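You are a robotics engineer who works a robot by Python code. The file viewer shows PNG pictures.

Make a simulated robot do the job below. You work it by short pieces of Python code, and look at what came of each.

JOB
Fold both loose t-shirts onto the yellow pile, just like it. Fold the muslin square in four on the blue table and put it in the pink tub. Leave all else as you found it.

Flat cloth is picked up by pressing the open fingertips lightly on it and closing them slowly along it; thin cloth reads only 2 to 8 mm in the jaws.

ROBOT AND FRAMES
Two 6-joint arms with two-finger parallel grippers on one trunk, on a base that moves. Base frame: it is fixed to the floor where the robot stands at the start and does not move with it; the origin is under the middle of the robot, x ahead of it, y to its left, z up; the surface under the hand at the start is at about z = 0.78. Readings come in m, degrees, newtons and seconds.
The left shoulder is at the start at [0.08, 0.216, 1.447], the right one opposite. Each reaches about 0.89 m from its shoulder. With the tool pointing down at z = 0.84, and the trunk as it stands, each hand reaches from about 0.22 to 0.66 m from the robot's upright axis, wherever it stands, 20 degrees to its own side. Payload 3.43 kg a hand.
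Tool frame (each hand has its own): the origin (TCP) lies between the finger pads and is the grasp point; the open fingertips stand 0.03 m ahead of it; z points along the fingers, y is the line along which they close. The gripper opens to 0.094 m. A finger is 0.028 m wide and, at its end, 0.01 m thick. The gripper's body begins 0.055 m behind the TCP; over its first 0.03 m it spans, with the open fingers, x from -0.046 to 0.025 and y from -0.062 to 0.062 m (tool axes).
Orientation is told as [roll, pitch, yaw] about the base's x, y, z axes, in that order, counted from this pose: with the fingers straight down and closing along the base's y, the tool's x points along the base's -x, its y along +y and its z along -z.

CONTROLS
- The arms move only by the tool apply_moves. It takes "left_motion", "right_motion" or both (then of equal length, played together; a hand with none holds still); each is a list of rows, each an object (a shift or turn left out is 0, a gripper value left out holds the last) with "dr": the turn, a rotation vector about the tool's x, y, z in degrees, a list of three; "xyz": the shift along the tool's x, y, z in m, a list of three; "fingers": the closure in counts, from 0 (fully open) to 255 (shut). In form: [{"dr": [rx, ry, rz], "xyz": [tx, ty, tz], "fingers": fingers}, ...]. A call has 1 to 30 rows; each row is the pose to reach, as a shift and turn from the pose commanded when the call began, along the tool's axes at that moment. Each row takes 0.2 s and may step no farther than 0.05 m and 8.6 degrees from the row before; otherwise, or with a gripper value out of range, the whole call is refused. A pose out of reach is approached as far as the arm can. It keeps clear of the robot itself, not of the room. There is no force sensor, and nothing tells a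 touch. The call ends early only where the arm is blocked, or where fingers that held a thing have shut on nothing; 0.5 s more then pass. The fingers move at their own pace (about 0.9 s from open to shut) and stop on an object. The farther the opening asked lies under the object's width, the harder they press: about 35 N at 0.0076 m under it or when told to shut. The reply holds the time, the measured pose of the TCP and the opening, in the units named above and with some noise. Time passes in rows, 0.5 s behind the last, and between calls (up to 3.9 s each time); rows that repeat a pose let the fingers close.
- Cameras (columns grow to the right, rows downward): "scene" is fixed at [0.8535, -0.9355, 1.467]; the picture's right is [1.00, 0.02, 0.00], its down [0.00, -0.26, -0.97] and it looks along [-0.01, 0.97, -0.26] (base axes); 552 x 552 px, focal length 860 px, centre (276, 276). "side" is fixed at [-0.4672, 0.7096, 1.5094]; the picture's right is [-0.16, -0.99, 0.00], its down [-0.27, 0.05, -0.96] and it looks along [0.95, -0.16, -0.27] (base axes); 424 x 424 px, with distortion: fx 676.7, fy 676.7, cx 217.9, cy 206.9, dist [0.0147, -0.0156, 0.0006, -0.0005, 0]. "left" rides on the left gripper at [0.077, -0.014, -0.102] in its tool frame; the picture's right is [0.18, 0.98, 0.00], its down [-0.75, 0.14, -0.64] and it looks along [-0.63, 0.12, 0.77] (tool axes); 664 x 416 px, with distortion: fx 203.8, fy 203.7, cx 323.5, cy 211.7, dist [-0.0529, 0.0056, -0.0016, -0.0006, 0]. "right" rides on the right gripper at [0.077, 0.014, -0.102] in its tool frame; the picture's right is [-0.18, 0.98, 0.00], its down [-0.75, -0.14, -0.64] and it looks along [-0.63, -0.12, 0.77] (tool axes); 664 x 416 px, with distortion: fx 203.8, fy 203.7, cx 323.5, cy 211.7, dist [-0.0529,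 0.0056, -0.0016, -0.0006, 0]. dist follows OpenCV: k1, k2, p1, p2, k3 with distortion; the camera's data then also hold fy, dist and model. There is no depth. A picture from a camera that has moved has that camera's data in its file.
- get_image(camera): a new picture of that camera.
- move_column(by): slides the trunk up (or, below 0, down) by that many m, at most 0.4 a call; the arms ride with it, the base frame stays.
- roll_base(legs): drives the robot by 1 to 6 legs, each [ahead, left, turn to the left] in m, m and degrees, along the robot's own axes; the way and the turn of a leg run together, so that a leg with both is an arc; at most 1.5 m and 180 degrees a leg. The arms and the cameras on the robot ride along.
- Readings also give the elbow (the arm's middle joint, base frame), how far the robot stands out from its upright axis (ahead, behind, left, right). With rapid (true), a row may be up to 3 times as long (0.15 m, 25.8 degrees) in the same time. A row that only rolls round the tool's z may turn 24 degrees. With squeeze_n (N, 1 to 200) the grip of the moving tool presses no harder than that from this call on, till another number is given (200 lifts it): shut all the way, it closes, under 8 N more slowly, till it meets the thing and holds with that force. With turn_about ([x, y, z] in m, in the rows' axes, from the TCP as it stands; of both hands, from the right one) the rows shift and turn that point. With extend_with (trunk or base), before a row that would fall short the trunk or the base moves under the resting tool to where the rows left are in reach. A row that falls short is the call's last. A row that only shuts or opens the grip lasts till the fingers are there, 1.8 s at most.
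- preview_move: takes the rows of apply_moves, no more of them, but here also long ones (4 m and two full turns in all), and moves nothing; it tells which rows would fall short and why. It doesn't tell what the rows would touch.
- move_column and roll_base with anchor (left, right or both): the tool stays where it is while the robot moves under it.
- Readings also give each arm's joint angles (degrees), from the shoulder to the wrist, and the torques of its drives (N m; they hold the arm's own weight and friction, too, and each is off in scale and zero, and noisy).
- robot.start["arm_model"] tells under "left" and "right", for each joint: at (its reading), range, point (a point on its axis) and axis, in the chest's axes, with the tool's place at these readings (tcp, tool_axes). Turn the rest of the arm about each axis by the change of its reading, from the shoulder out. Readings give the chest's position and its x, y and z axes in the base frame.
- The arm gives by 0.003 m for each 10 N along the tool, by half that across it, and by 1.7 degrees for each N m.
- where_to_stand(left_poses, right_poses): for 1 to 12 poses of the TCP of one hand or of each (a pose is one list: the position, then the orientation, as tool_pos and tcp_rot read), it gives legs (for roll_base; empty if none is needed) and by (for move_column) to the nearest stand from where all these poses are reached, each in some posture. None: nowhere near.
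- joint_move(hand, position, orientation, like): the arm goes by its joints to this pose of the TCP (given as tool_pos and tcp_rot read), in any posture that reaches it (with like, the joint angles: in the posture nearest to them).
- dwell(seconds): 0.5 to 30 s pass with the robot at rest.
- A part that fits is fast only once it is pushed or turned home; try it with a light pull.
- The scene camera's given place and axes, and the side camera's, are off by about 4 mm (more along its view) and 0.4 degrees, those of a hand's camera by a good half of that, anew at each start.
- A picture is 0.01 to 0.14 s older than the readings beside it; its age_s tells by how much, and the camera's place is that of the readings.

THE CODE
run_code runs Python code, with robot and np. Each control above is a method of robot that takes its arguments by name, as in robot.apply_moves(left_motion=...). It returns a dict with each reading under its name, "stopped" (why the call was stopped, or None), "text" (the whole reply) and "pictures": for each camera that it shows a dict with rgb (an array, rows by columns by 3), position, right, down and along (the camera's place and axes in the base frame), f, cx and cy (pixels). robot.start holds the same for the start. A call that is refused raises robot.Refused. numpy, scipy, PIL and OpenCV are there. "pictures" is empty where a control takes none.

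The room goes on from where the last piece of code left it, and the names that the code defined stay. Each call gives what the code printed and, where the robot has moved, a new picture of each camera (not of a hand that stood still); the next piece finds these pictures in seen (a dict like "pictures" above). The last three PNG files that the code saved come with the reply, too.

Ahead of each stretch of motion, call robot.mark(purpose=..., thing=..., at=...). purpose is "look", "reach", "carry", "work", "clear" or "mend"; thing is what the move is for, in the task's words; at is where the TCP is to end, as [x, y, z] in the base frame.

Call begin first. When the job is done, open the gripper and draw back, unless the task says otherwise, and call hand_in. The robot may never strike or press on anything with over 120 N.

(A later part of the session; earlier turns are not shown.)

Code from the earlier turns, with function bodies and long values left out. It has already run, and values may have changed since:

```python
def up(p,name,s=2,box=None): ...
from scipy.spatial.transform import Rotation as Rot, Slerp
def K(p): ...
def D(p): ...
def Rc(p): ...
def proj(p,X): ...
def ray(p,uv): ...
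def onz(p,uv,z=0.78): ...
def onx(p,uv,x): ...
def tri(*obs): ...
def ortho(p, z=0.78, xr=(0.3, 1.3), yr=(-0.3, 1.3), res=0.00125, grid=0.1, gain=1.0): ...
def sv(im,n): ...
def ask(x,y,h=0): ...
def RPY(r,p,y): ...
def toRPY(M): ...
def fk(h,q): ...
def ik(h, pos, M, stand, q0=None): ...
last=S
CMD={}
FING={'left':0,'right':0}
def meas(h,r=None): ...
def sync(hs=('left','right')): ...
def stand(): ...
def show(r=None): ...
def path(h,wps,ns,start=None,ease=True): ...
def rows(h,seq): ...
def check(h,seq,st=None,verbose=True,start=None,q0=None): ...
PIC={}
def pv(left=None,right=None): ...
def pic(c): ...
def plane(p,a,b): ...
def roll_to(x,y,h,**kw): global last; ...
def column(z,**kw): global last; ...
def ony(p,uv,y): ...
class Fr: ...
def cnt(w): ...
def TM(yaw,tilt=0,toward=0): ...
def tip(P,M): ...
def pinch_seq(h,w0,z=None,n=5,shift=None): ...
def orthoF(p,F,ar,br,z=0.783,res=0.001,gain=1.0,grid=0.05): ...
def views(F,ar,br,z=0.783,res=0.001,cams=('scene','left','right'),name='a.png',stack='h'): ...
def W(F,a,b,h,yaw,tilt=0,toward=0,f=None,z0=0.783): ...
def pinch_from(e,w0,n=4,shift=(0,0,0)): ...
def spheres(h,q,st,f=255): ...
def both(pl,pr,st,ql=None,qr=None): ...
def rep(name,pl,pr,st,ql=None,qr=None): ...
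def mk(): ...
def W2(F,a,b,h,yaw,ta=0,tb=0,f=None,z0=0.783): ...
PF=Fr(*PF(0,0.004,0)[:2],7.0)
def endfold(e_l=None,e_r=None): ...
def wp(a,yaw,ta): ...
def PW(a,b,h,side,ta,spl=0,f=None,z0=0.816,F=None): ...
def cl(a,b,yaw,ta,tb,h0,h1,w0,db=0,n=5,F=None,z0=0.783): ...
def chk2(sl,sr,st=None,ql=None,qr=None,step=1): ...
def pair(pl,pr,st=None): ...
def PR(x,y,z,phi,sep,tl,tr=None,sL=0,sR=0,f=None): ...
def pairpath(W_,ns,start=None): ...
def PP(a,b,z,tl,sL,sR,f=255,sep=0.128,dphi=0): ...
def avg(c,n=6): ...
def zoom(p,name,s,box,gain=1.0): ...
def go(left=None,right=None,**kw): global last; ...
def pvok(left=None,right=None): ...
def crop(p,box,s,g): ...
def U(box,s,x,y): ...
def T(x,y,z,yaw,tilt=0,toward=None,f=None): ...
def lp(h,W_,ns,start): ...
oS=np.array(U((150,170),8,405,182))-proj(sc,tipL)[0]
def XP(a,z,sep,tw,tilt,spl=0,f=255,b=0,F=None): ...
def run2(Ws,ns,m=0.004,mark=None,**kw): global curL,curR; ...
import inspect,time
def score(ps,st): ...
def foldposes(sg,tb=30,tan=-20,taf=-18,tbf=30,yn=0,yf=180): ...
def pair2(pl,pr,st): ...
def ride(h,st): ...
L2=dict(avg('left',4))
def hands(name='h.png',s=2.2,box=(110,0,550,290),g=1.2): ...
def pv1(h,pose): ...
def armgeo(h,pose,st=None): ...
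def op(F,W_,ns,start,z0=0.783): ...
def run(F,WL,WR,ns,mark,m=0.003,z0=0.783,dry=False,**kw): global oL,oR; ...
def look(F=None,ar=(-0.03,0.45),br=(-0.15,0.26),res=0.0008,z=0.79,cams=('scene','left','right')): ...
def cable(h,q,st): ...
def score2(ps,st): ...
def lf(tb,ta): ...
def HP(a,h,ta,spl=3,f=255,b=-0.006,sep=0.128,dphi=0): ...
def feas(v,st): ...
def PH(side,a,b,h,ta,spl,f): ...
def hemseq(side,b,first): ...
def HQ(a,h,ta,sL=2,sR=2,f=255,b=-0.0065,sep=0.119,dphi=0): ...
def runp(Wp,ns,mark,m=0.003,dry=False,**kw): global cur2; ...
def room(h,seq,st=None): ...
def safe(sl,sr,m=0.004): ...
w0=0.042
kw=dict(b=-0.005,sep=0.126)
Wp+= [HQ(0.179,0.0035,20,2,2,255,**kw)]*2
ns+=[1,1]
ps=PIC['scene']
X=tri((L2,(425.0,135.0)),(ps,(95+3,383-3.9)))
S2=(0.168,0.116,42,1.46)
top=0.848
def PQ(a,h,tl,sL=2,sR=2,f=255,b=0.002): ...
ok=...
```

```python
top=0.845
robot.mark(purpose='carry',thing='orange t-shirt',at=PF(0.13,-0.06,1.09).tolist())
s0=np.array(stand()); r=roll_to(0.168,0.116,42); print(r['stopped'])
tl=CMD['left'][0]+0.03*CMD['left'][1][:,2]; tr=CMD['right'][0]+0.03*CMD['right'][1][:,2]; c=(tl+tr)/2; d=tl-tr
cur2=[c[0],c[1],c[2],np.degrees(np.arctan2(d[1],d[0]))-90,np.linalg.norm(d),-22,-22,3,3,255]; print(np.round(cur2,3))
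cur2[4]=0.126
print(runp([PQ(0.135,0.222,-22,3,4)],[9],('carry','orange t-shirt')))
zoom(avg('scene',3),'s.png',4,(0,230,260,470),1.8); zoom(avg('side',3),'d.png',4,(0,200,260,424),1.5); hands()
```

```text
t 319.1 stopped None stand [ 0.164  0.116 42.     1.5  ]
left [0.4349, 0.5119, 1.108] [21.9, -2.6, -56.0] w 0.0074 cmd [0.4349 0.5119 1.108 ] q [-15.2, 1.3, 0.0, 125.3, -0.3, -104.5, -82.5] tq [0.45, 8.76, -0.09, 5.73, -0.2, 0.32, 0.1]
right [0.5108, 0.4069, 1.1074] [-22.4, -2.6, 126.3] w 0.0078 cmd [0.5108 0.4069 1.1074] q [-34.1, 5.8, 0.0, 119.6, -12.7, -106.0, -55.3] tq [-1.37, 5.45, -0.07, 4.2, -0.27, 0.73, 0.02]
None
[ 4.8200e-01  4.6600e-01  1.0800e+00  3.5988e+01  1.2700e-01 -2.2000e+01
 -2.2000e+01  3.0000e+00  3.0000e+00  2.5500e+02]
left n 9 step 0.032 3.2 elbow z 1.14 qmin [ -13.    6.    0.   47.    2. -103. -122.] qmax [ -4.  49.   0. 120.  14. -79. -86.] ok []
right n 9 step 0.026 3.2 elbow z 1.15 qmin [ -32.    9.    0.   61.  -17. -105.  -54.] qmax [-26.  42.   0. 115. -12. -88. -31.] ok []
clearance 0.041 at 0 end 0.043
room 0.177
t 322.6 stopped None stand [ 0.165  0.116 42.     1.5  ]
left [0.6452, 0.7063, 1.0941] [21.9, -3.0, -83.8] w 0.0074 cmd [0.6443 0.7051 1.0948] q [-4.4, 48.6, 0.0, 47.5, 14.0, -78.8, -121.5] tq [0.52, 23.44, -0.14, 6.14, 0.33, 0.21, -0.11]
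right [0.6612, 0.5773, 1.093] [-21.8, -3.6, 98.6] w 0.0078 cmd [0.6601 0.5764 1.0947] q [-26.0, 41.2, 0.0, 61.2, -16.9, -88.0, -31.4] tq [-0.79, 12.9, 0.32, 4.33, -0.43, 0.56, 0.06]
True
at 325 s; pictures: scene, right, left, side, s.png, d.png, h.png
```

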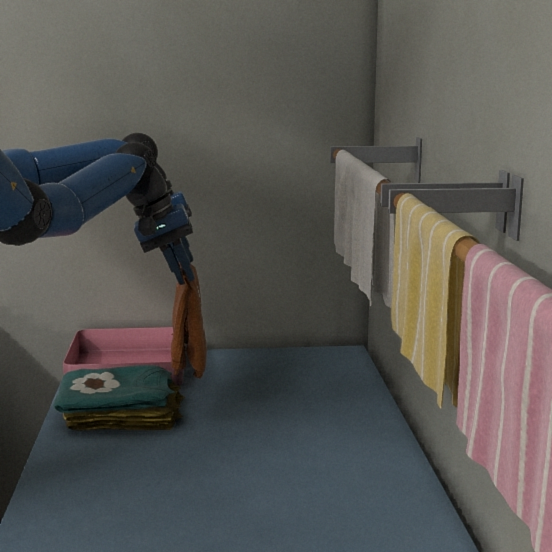

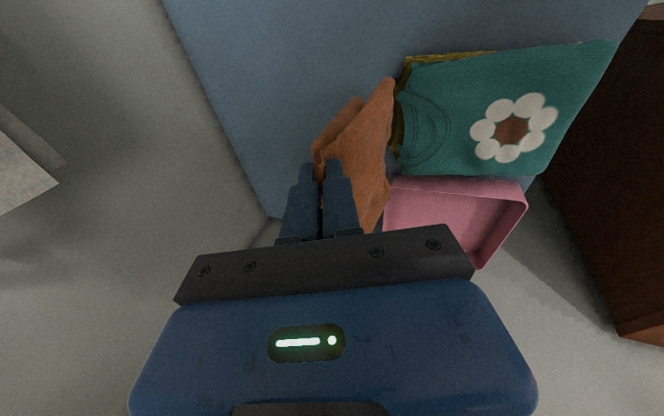

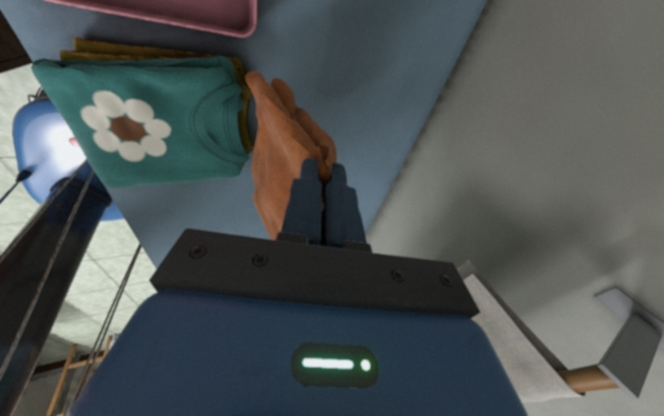

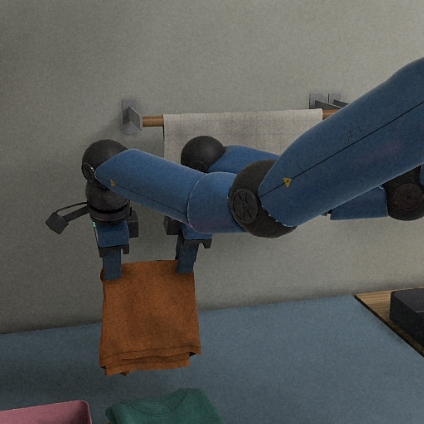

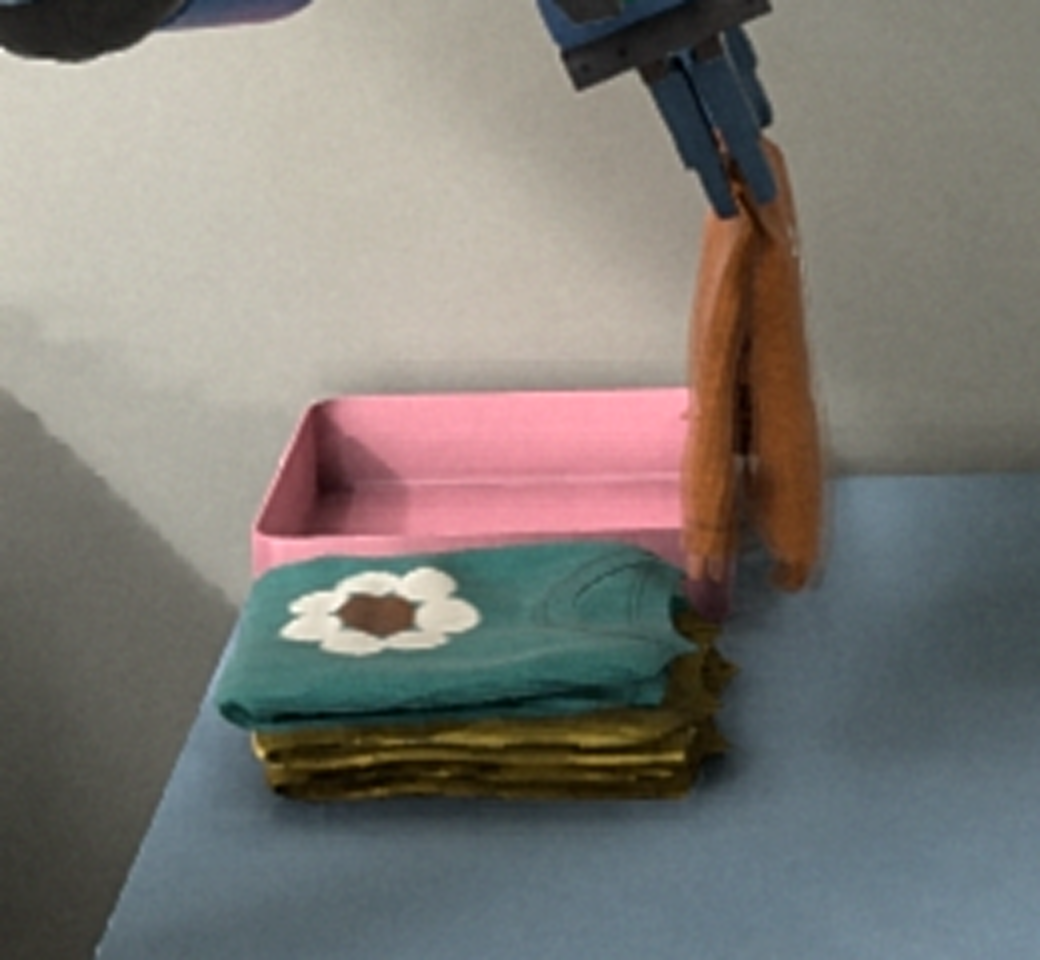

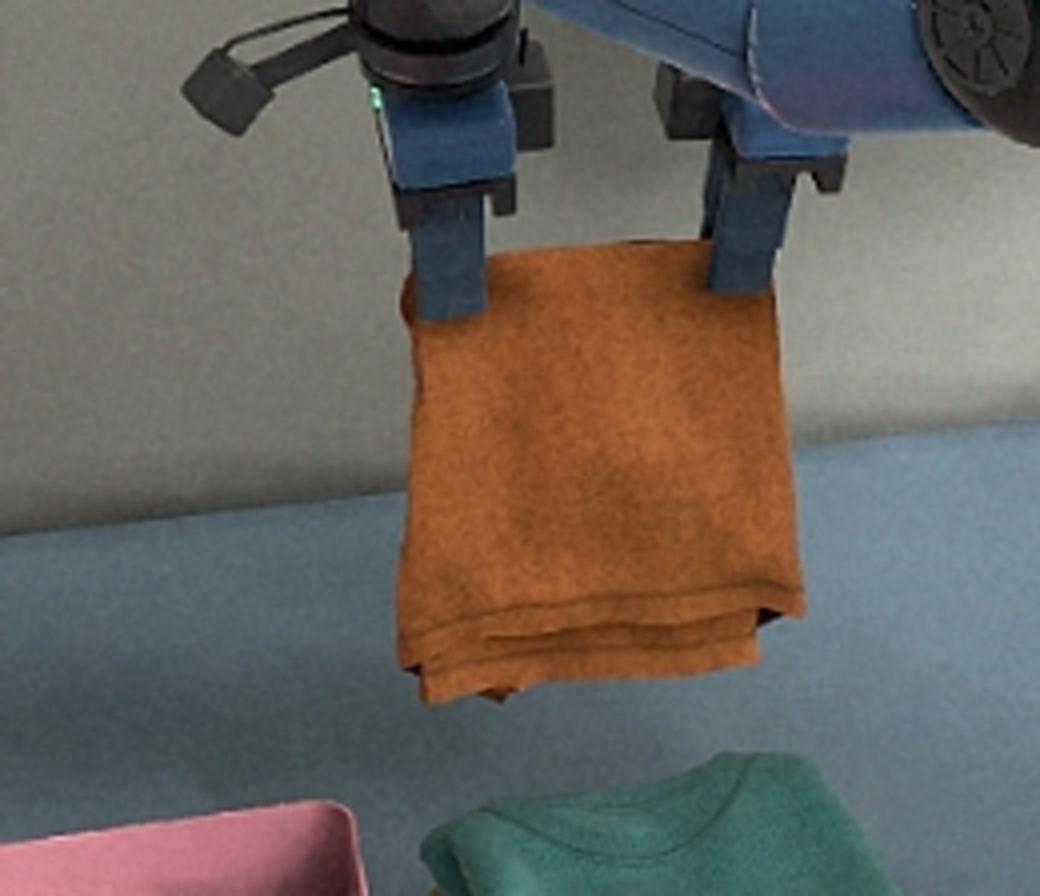

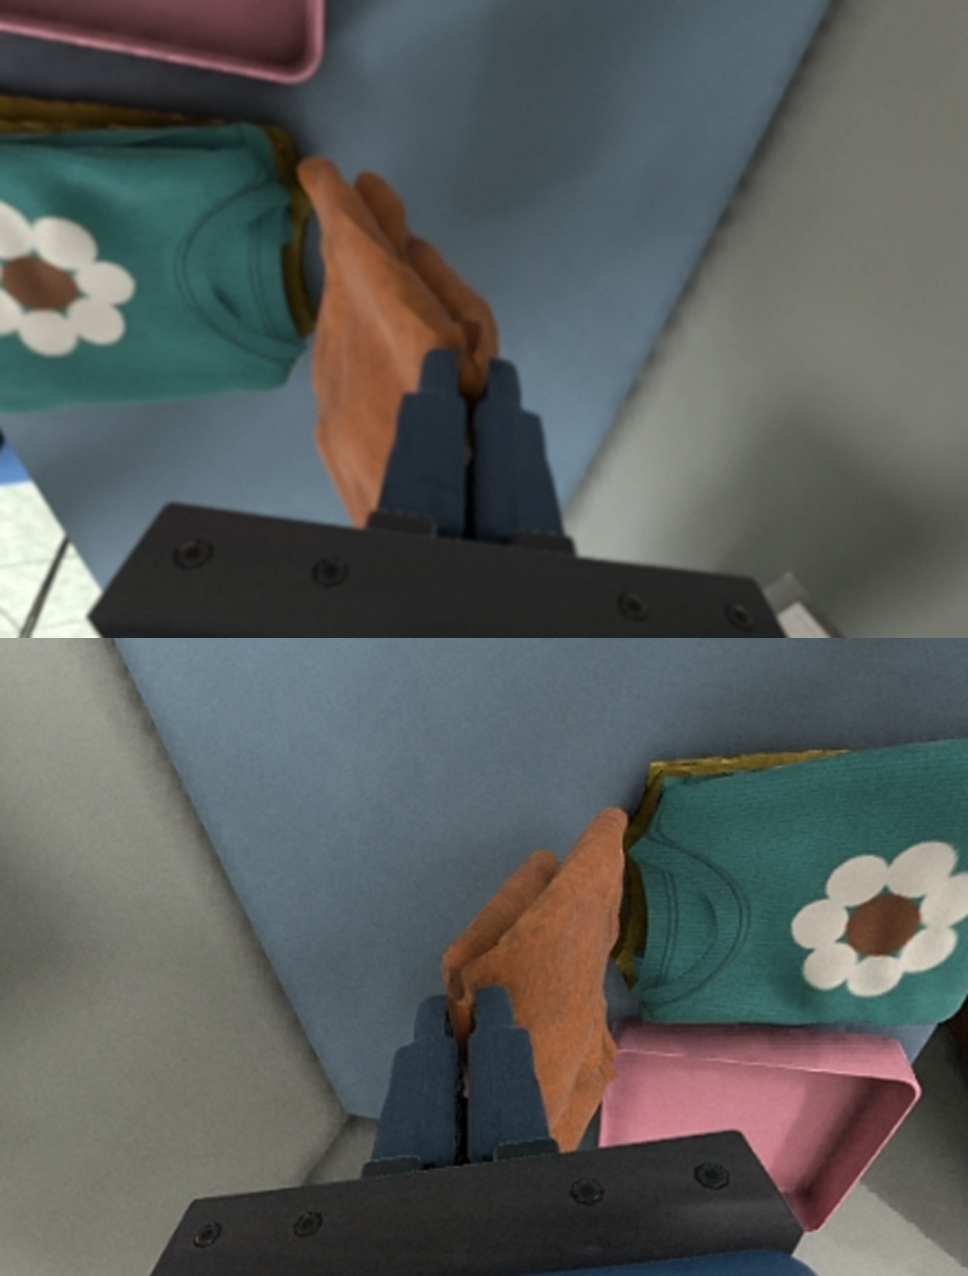

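```python
sv(np.hstack([orthoF(PIC[c],PF,(-0.18,0.18),(-0.15,0.2),z=0.843,res=0.0006,gain=1.3) for c in('left','right')]),'o.png')
Wp=[PQ(0.115,0.184,-23,3,4),PQ(0.05,0.152,-28,3,5),PQ(-0.012,0.102,-34,4,7),PQ(-0.058,0.06,-39,4,8),PQ(-0.082,0.033,-42,4,9)]
runp(Wp,[3,4,3,3,2],('carry','orange t-shirt'),dry=True)
```

```text
left n 15 step 0.030 2.2 elbow z 1.15 qmin [  -4.   10.    0.   47.   14.  -77. -159.] qmax [  18.   48.    0.   74.   41.  -61. -123.] ok []
right n 15 step 0.030 2.3 elbow z 1.19 qmin [-55.  26.   0.  38. -47. -86. -30.] qmax [-27.  41.   0.  65. -17. -65.  16.] ok []
clearance 0.03 at 14 end 0.03
room 0.102
at 325 s; pictures: scene, side, o.png
```

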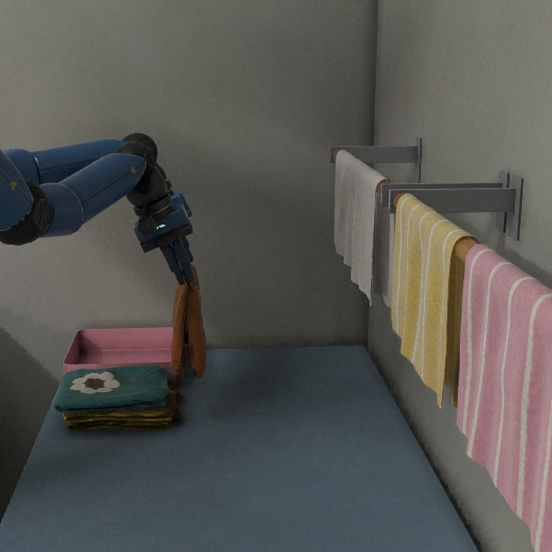

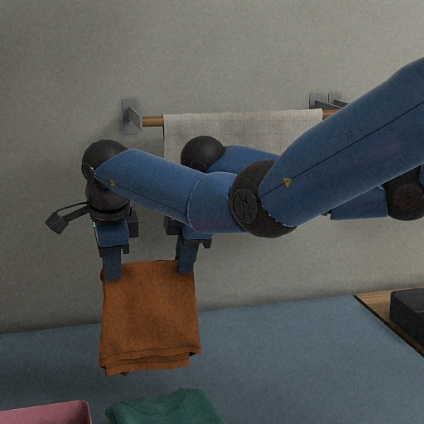

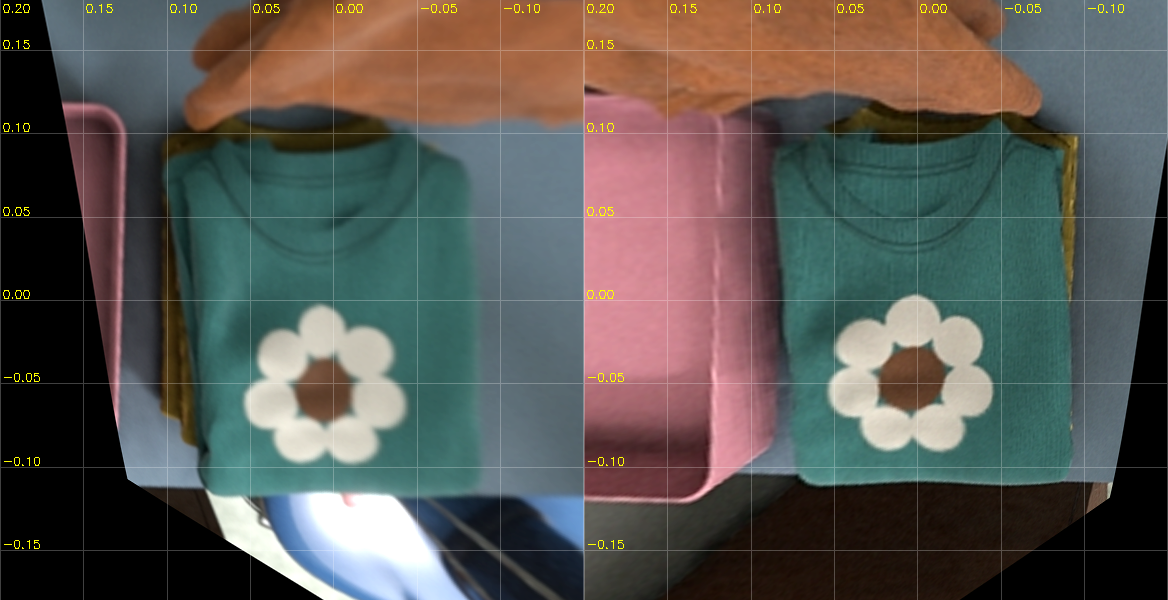

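```python
Wp=[PQ(0.115,0.184,-23,3,4),PQ(0.05,0.152,-28,3,5),PQ(-0.012,0.102,-34,4,7),PQ(-0.056,0.06,-39,4,8),PQ(-0.077,0.033,-42,4,9)]
print(runp(Wp,[3,4,3,3,2],('carry','orange t-shirt')))
zoom(avg('scene',3),'s.png',5,(0,300,220,450),1.8); zoom(avg('side',3),'d.png',4,(0,260,260,424),1.5); hands()
```

```text
left n 15 step 0.030 2.2 elbow z 1.15 qmin [  -4.   10.    0.   47.   14.  -77. -159.] qmax [  17.   48.    0.   74.   41.  -61. -123.] ok []
right n 15 step 0.030 2.3 elbow z 1.19 qmin [-55.  26.   0.  38. -47. -86. -30.] qmax [-27.  41.   0.  65. -17. -65.  16.] ok []
clearance 0.031 at 14 end 0.031
room 0.103
t 328.4 stopped None stand [ 0.165  0.116 42.     1.5  ]
left [0.4255, 0.6795, 0.8998] [42.0, -2.9, -85.5] w 0.0074 cmd [0.425  0.6787 0.9002] q [16.9, 9.9, 0.0, 69.1, 40.7, -60.4, -158.2] tq [0.42, 11.63, -0.05, 6.31, 0.77, 0.16, -0.02]
right [0.4425, 0.5467, 0.899] [-42.2, -6.9, 103.1] w 0.0078 cmd [0.4414 0.547  0.9   ] q [-54.6, 29.0, 0.0, 39.5, -46.5, -65.0, 15.4] tq [-0.41, 9.69, 0.42, 3.65, -0.72, 0.14, 0.04]
True
at 335 s; pictures: scene, right, left, side, s.png, d.png, h.png
```

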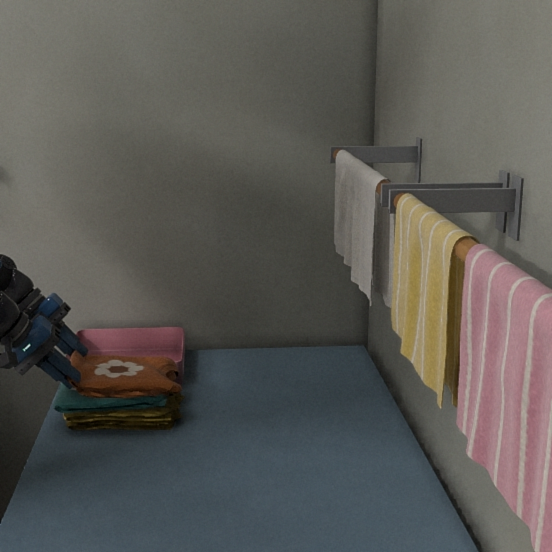

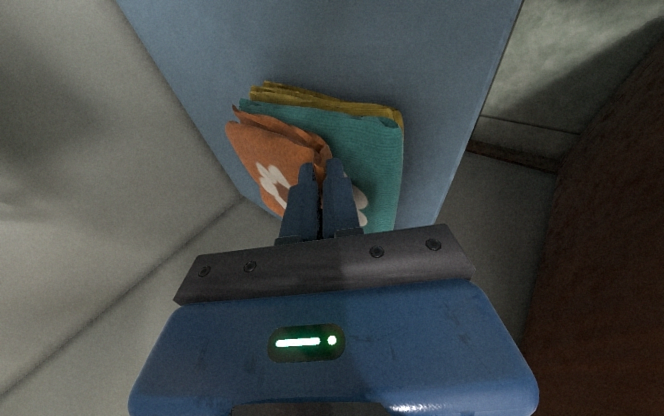

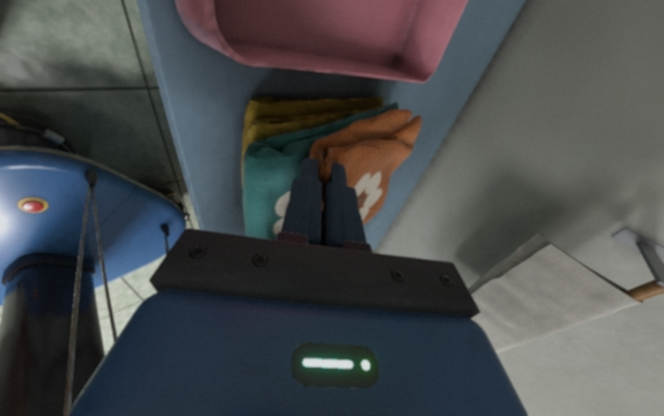

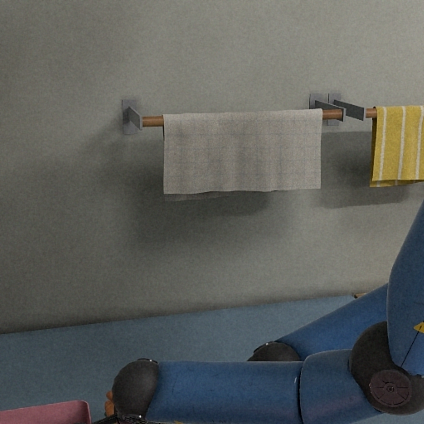

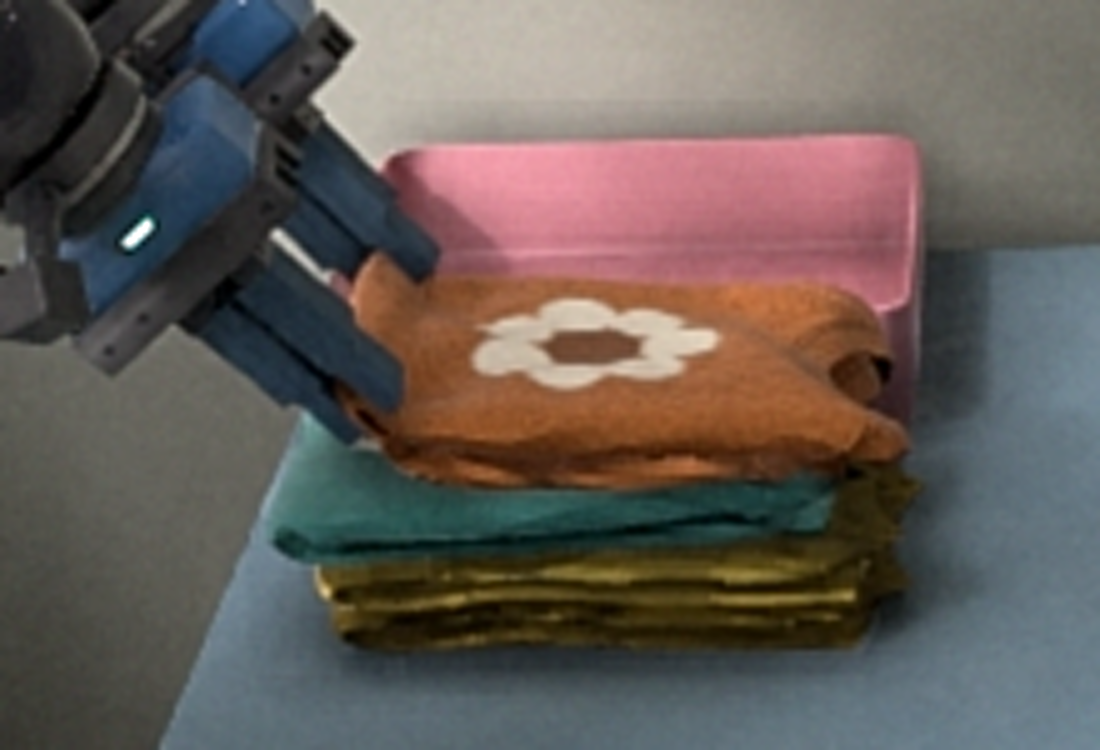

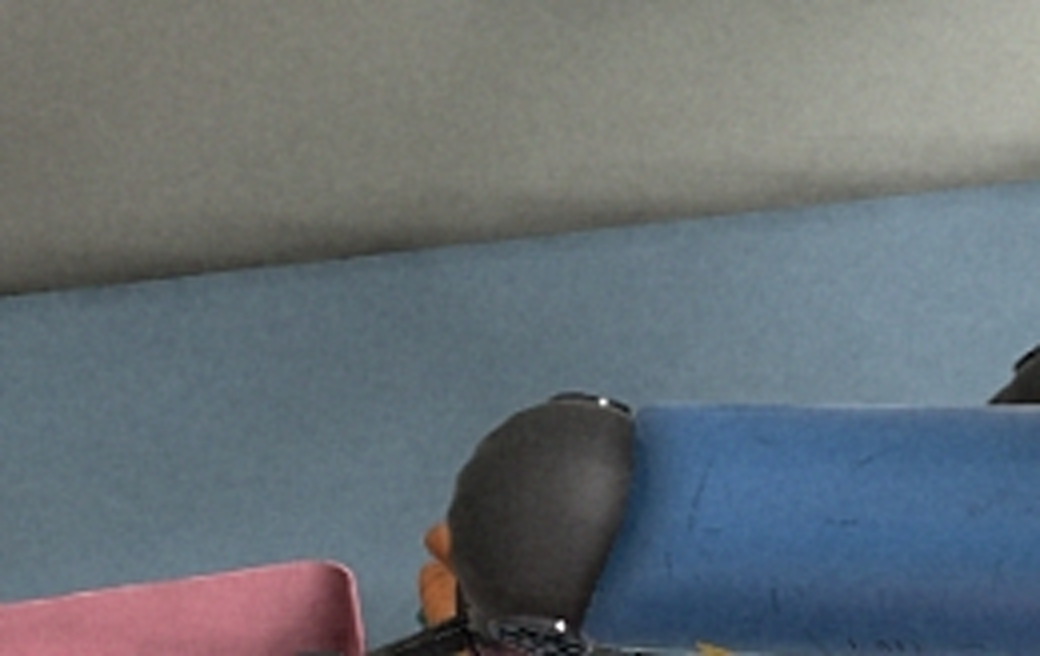

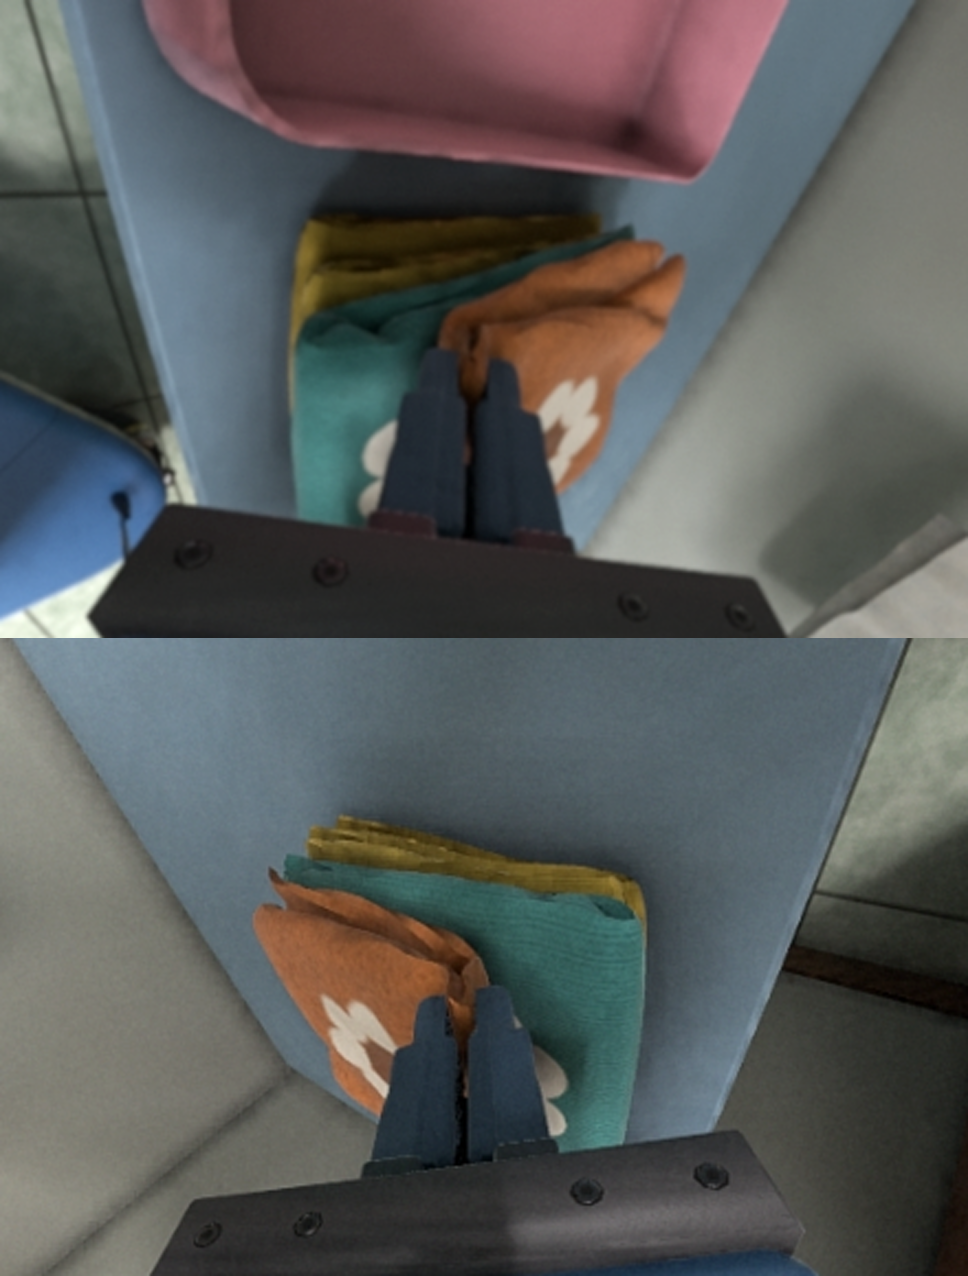

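```python
f1=cnt(0.024); b_=-0.001
ok=runp([PQ(-0.087,0.019,-42,4,9,b=b_)],[2],('carry','orange t-shirt'))
if ok: ok=runp([PQ(-0.087,0.021,-42,4,9,f1,b_),PQ(-0.108,0.03,-35,4,9,f1,b_),PQ(-0.127,0.045,-26,4,9,f1,b_),PQ(-0.115,0.10,-18,4,7,f1,b_),PQ(-0.04,0.19,-22,4,6,f1,b_)],[1,2,2,2,4],('clear','orange t-shirt'))
print(ok)
zoom(avg('scene',5),'s.png',5,(0,300,220,450),1.8); hands()
sv(np.hstack([orthoF(PIC[c],PF,(-0.18,0.18),(-0.15,0.2),z=0.865,res=0.0006,gain=1.3) for c in('left','right')]),'o.png')
```

```text
left n 2 step 0.009 0.0 elbow z 1.15 qmin [  18.    9.    0.   67.   41.  -60. -161.] qmax [  18.   10.    0.   68.   42.  -59. -160.] ok []
right n 2 step 0.009 0.0 elbow z 1.21 qmin [-56.  31.   0.  31. -48. -64.  18.] qmax [-55.  32.   0.  35. -48. -63.  20.] ok []
clearance 0.031 at 0 end 0.031
room 0.096
t 341.5 stopped None stand [ 0.164  0.116 42.     1.5  ]
left [0.4164, 0.6758, 0.8859] [42.0, -2.9, -85.5] w 0.0074 cmd [0.4155 0.6745 0.8862] q [17.7, 9.3, 0.0, 67.3, 41.8, -59.1, -160.7] tq [0.7, 11.2, -0.05, 6.2, 0.83, 0.15, -0.01]
right [0.4326, 0.5426, 0.8849] [-42.2, -6.8, 103.1] w 0.0078 cmd [0.4319 0.5428 0.886 ] q [-55.7, 30.7, 0.0, 33.6, -47.9, -63.0, 19.7] tq [-0.8, 10.28, 0.13, 3.23, -0.66, 0.06, -0.03]
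left n 11 step 0.033 5.1 elbow z 1.15 qmin [   7.    8.    0.   67.   16.  -97. -161.] qmax [  18.   21.    0.   90.   42.  -60. -128.] ok []
right n 11 step 0.033 5.1 elbow z 1.18 qmin [-56.  24.   0.  33. -48. -95. -17.] qmax [-43.  31.   0.  80. -17. -63.  20.] ok []
clearance 0.027 at 2 end 0.048
room 0.097
t 345.5 stopped None stand [ 0.165  0.116 42.     1.5  ]
left [0.4712, 0.6822, 1.0631] [22.0, -3.9, -84.3] w 0.0243 cmd [0.4709 0.6813 1.0627] q [6.5, 21.0, 0.0, 89.7, 17.6, -96.4, -127.9] tq [0.87, 14.95, -0.08, 6.1, 0.6, 0.26, -0.07]
right [0.4879, 0.5512, 1.0618] [-22.0, -5.7, 99.2] w 0.0238 cmd [0.4869 0.5511 1.0627] q [-42.7, 26.9, 0.0, 80.2, -20.0, -95.5, -17.2] tq [-1.6, 10.62, -0.14, 3.83, -0.55, 0.63, 0.13]
True
at 346 s; pictures: scene, right, left, side, s.png, h.png, o.png
```

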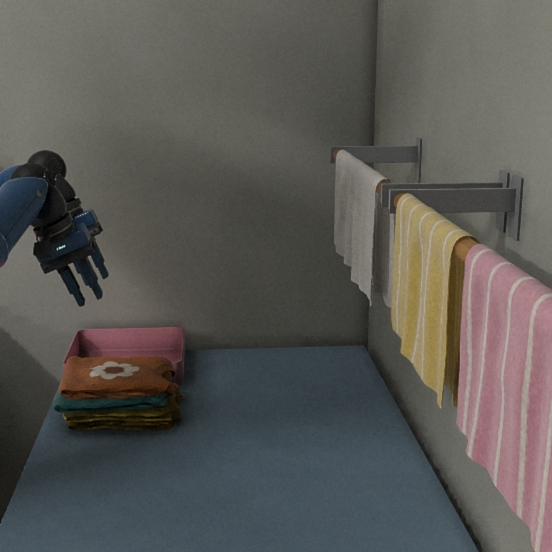

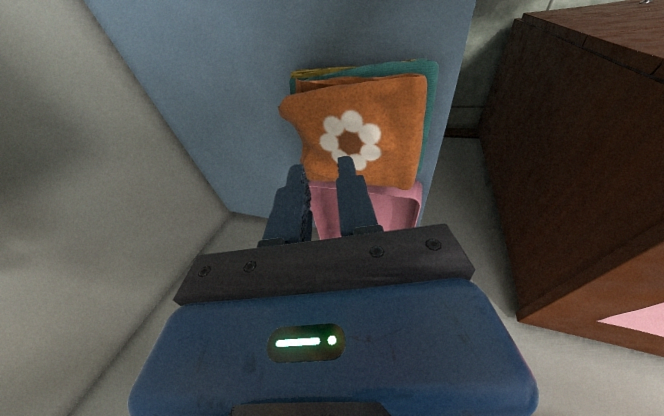

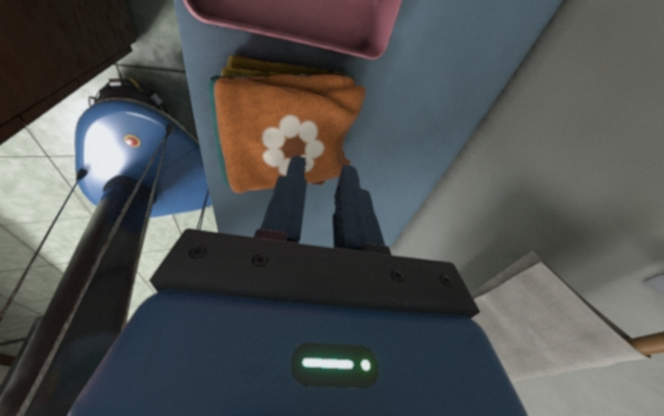

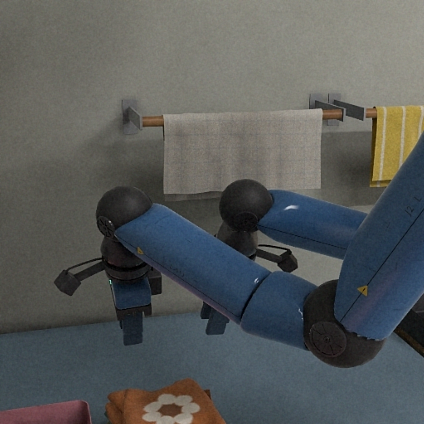

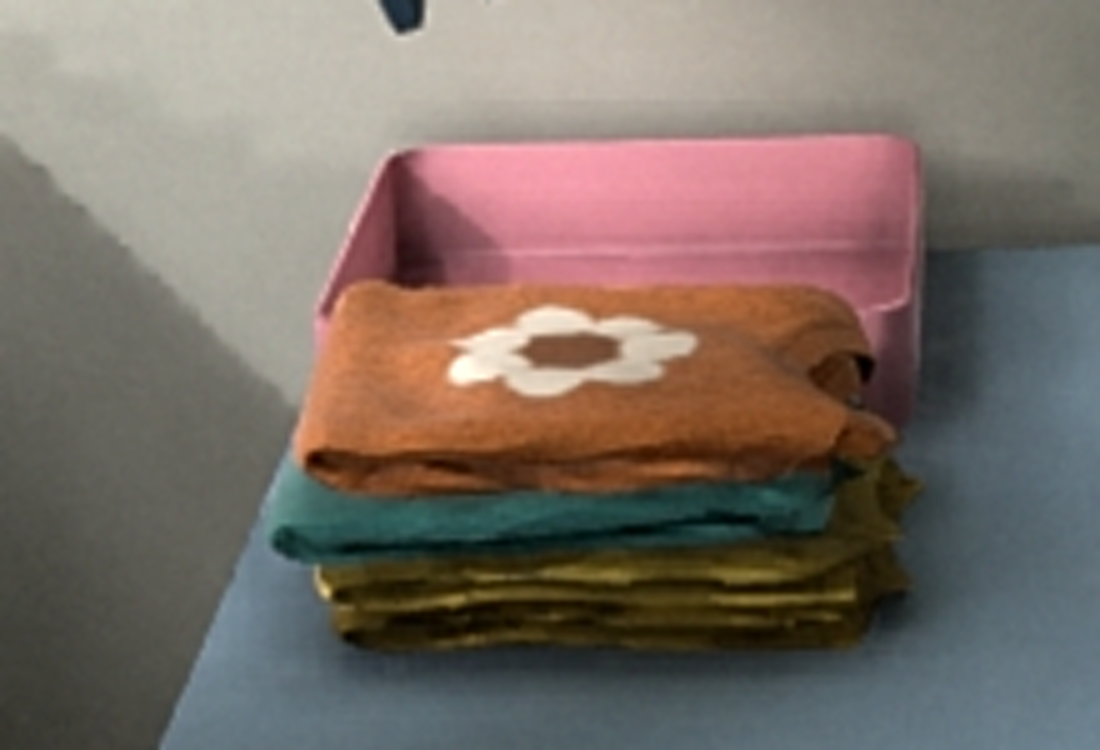

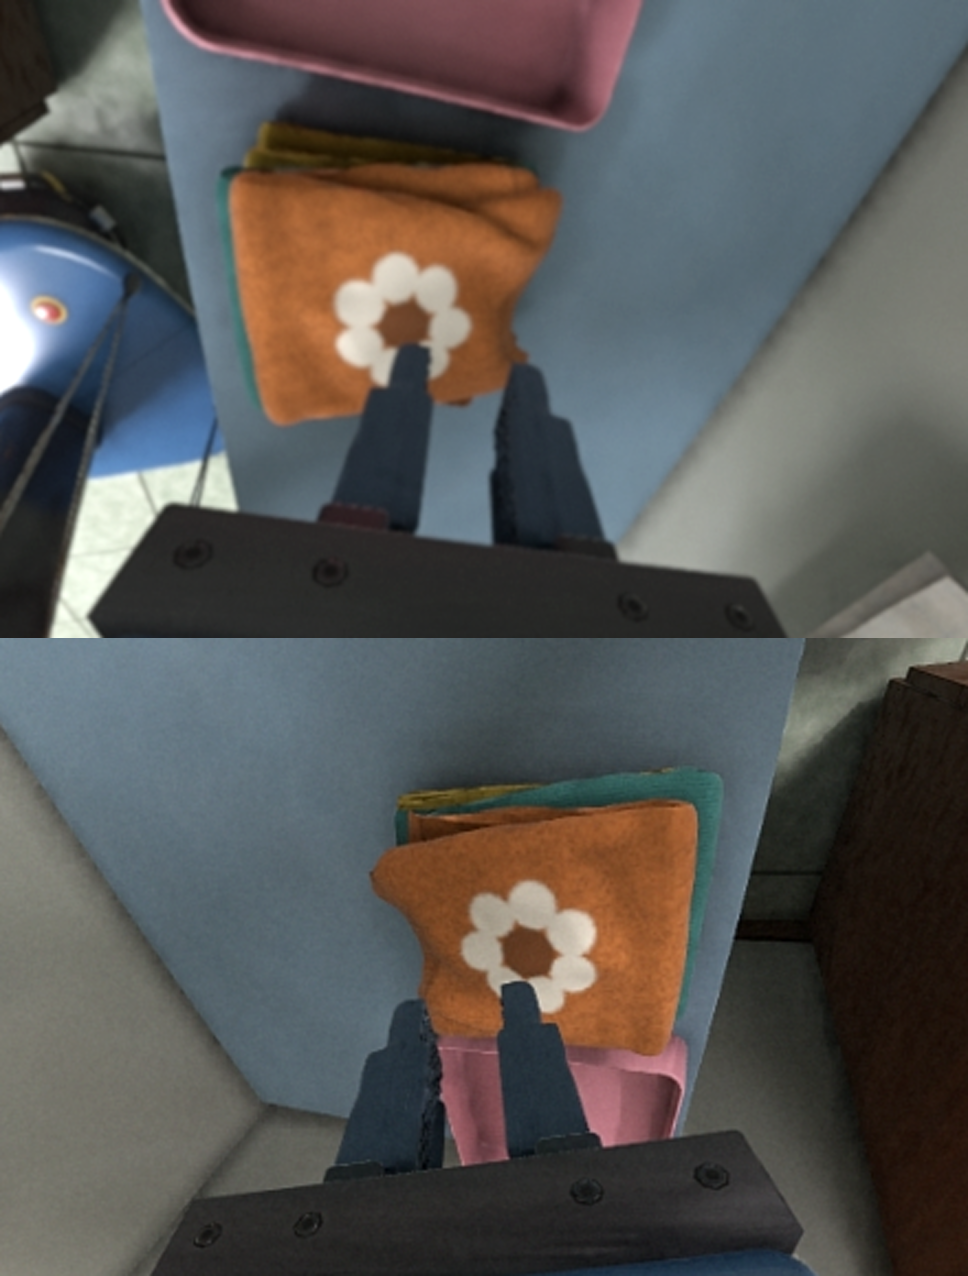

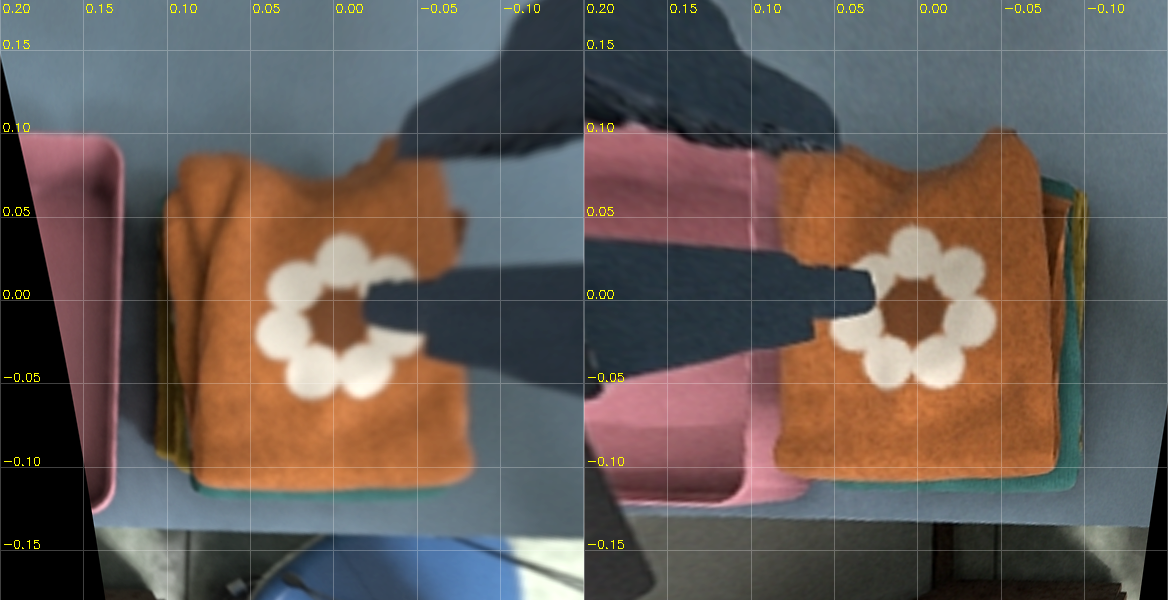

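```python
S=avg('scene',10); Dd=avg('side',10)
zoom(S,'s.png',6,(320,135,420,320),1.5); zoom(Dd,'d.png',6,(150,95,340,215),1.3)
MF=Fr(0.953,0.411,5.1)
def MP(side,a,b,z,pitch,az=0,f=None,F=None,roll=0):
    """fingertip pose; fingers point along F's a (turned by az), pitched up by pitch; jaws close in the upright plane"""
    F=F or MF; G=Fr(0,0,F.deg+az); sg=1 if side=='left' else -1
    M=Rot.from_rotvec(np.radians(-90-pitch)*np.r_[G.b,0]).as_matrix()@RPY(0,0,G.deg-90*sg+sg*roll); return (tip(F(a,b,z),M),M,f)
for st in[(x,y,h,z) for x,y in((0.18,0.215),) for h in(5,12,18) for z in(1.22,1.30,1.36)]:
  for pt in(45,55):
    pl=MP('left',0.012,0.162,1.145,pt,0,200); pr=MP('right',0.012,-0.162,1.14,pt,0,200)
    a,b,d=both(pl,pr,st,[0,50,0,40,0,50,-90],[0,50,0,40,0,50,-90]); print(st,pt,'%.3f %.3f'%(a[1],b[1]),a[0].round(0),b[0].round(0),'%.2f'%d)
print(pl[1][:,2],pl[1][:,0])
```

```text
(0.18, 0.215, 5, 1.22) 45 0.000 0.000 [  8.  35.   0.  67. -10.  33. -76.] [ -18.   40.    0.   57.   20.   40. -118.] 0.23
(0.18, 0.215, 5, 1.22) 55 0.000 0.000 [  7.  42.   0.  50.  -5.  53. -81.] [ -17.   49.    0.   35.   11.   62. -109.] 0.23
(0.18, 0.215, 5, 1.3) 45 0.000 0.000 [  8.  36.   0.  52.  -7.  48. -80.] [ -18.   43.    0.   37.   15.   57. -111.] 0.23
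(0.18, 0.215, 5, 1.3) 55 0.000 0.011 [  7.  54.   0.  12.  -4.  79. -83.] [ -17.   54.    0.   12.   10.   76. -106.] 0.23
(0.18, 0.215, 5, 1.36) 45 0.000 0.008 [  8.  42.   0.  30.  -6.  64. -82.] [ -18.   51.    0.   12.   13.   71. -107.] 0.23
(0.18, 0.215, 5, 1.36) 55 0.016 0.027 [  7.  50.   0.  12.  -4.  79. -84.] [ -17.   50.    0.   12.   10.   76. -105.] 0.23
(0.18, 0.215, 12, 1.22) 45 0.000 0.000 [ -1.  41.   0.  58.  -8.  37. -79.] [ -11.   35.    0.   68.   21.   36. -120.] 0.23
(0.18, 0.215, 12, 1.22) 55 0.000 0.000 [ -1.  50.   0.  35.  -4.  60. -83.] [ -10.   41.    0.   51.   12.   54. -111.] 0.23
(0.18, 0.215, 12, 1.3) 45 0.000 0.000 [ -1.  43.   0.  39.  -6.  54. -82.] [ -11.   35.    0.   52.   16.   50. -113.] 0.23
(0.18, 0.215, 12, 1.3) 55 0.011 0.000 [ -1.  55.   0.  12.  -4.  75. -84.] [ -10.   50.    0.   19.   10.   77. -106.] 0.23
(0.18, 0.215, 12, 1.36) 45 0.007 0.000 [ -1.  51.   0.  12.  -5.  70. -84.] [ -11.   41.    0.   30.   14.   66. -108.] 0.23
(0.18, 0.215, 12, 1.36) 55 0.026 0.015 [ -1.  51.   0.  12.  -4.  74. -85.] [ -10.   49.    0.   12.   10.   80. -105.] 0.23
(0.18, 0.215, 18, 1.22) 45 0.000 0.000 [ -7.  46.   0.  47.  -6.  42. -81.] [  -4.   30.    0.   75.   22.   33. -121.] 0.23
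(0.18, 0.215, 18, 1.22) 55 0.004 0.000 [ -7.  61.   0.  12.  -3.  70. -84.] [  -3.   36.    0.   61.   12.   50. -111.] 0.23
(0.18, 0.215, 18, 1.3) 45 0.001 0.000 [ -7.  56.   0.  12.  -4.  66. -84.] [  -4.   30.    0.   61.   17.   46. -114.] 0.23
(0.18, 0.215, 18, 1.3) 55 0.021 0.000 [ -7.  56.   0.  12.  -3.  71. -85.] [  -3.   39.    0.   41.   10.   67. -107.] 0.23
(0.18, 0.215, 18, 1.36) 45 0.017 0.000 [ -7.  52.   0.  12.  -4.  66. -84.] [  -4.   33.    0.   45.   14.   59. -110.] 0.23
(0.18, 0.215, 18, 1.36) 55 0.036 0.006 [ -7.  52.   0.  12.  -3.  70. -85.] [  -3.   48.    0.   12.    9.   84. -104.] 0.23
[0.57130568 0.05098767 0.81915204] [-8.88942969e-02  9.96041065e-01  3.53273678e-17]
at 346 s; pictures: s.png, d.png
```

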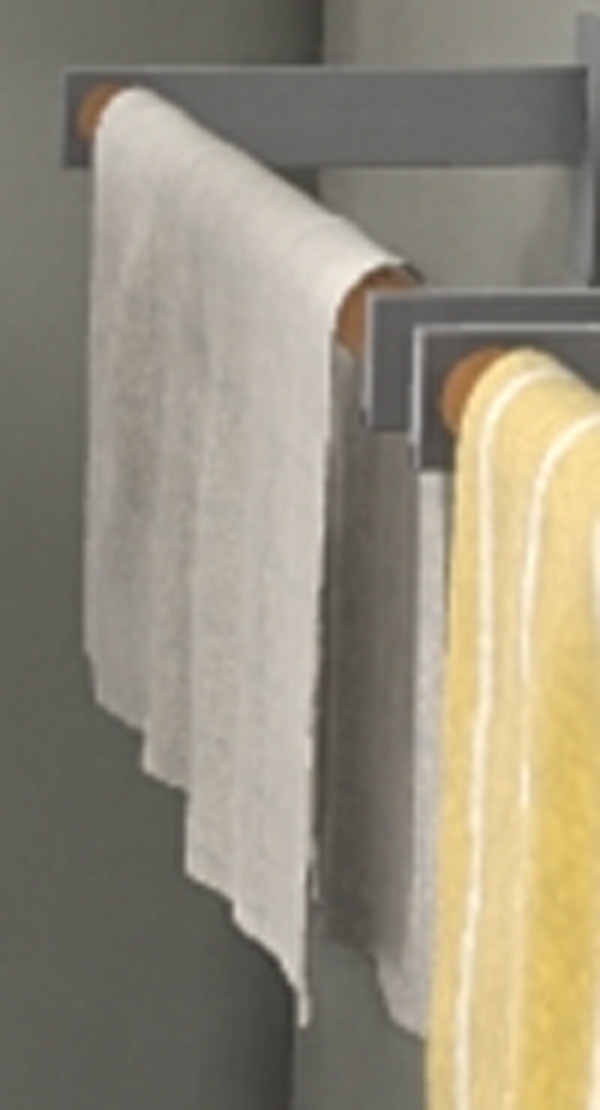

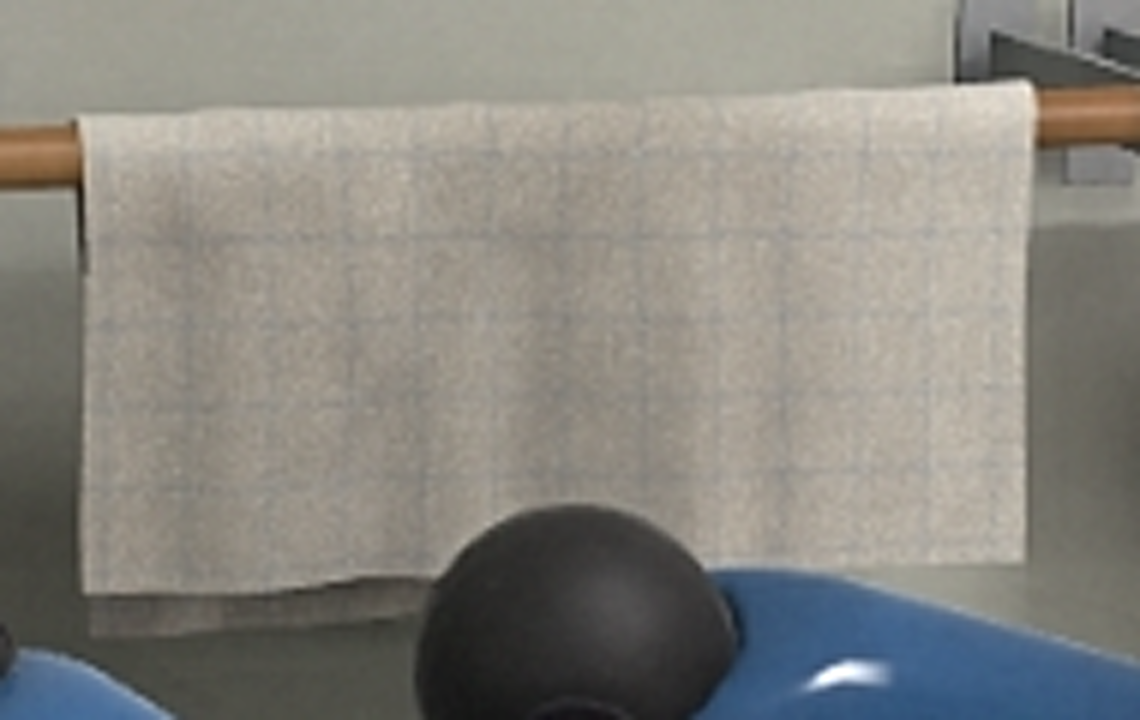

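```python
robot.mark(purpose='reach',thing='muslin square',at=[0.77,0.28,1.06])
r=roll_to(0.18,0.212,9); print(r['stopped'])
def jpath(h,tgt,n,q_hint,f1,st=None,q0=None,f0=None,p0=None):
    """poses along a straight line in joint space, corrected to start and end exactly"""
    st=st or stand(); q0=np.array(last[h+'_joint angles'] if q0 is None else q0,float); q1,ep,ea,_=ik(h,tgt[0],tgt[1],st,q_hint); print(h,'target q',q1.round(0),'err %.3f %.1f'%(ep,ea))
    Rb=Rot.from_euler('z',st[2],degrees=True).as_matrix(); o=np.array([st[0],st[1],st[3]]); f0=FING[h] if f0 is None else f0
    d0=(CMD[h][0] if p0 is None else p0)-(Rb@fk(h,q0)[0]+o); out=[]
    for k in np.arange(1,n+1)/n:
        p,M,_=fk(h,q0+(q1-q0)*k); out.append((Rb@p+o+d0*(1-k),Rb@M,int(round(f0+(f1-f0)*k))))
    return out,q1
fo=cnt(0.028)
tl=MP('left',-0.12,0.16,1.075,14,4,fo); tr=MP('right',-0.12,-0.16,1.075,14,8,fo)
sl,ql=jpath('left',tl,13,[0,20,0,50,0,40,-90],fo); sr,qr=jpath('right',tr,13,[0,20,0,50,0,40,-90],fo)
for s in(sl,sr): print([ (p+0.03*M[:,2]).round(2).tolist() for p,M,f in s[::2]])
print(safe(sl,sr))
```

```text
t 348.0 stopped None stand [0.179 0.209 9.    1.5  ]
left [0.7465, 0.5188, 1.0618] [21.9, -3.9, -117.4] w 0.0243 cmd [0.7465 0.5188 1.0618] q [6.5, 21.0, 0.0, 89.7, 17.6, -96.3, -127.9] tq [0.44, 15.72, -0.01, 5.85, 0.5, 0.14, -0.03]
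right [0.6887, 0.4001, 1.0608] [-22.0, -5.6, 66.0] w 0.0238 cmd [0.6887 0.4001 1.0608] q [-42.8, 26.9, 0.0, 80.1, -20.0, -95.5, -17.2] tq [-0.78, 10.48, -0.03, 4.17, -0.38, 0.45, 0.09]
None
left target q [  5.   8.   0.  65.  -8.  31. -82.] err 0.000 0.0
right target q [ -19.    8.    0.   65.   27.   34. -116.] err 0.000 0.0
[[0.78, 0.52, 1.02], [0.82, 0.55, 1.01], [0.84, 0.58, 1.01], [0.86, 0.59, 1.01], [0.86, 0.6, 1.03], [0.85, 0.58, 1.05], [0.82, 0.56, 1.08]]
[[0.72, 0.41, 1.02], [0.75, 0.44, 1.0], [0.78, 0.45, 1.0], [0.8, 0.44, 1.01], [0.83, 0.4, 1.04], [0.85, 0.33, 1.06], [0.85, 0.24, 1.07]]
left n 13 step 0.026 8.6 elbow z 1.15 qmin [   5.    8.    0.   65.   -8.  -86. -125.] qmax [  7.  21.   0.  87.  16.  31. -82.] ok []
right n 13 step 0.045 10.8 elbow z 1.15 qmin [ -41.    8.    0.   65.  -16.  -85. -116.] qmax [-19.  26.   0.  78.  27.  34. -25.] ok []
clearance 0.052 at 0 end 0.23
room 0.152
False
at 348 s; pictures: scene, right, left, side
```

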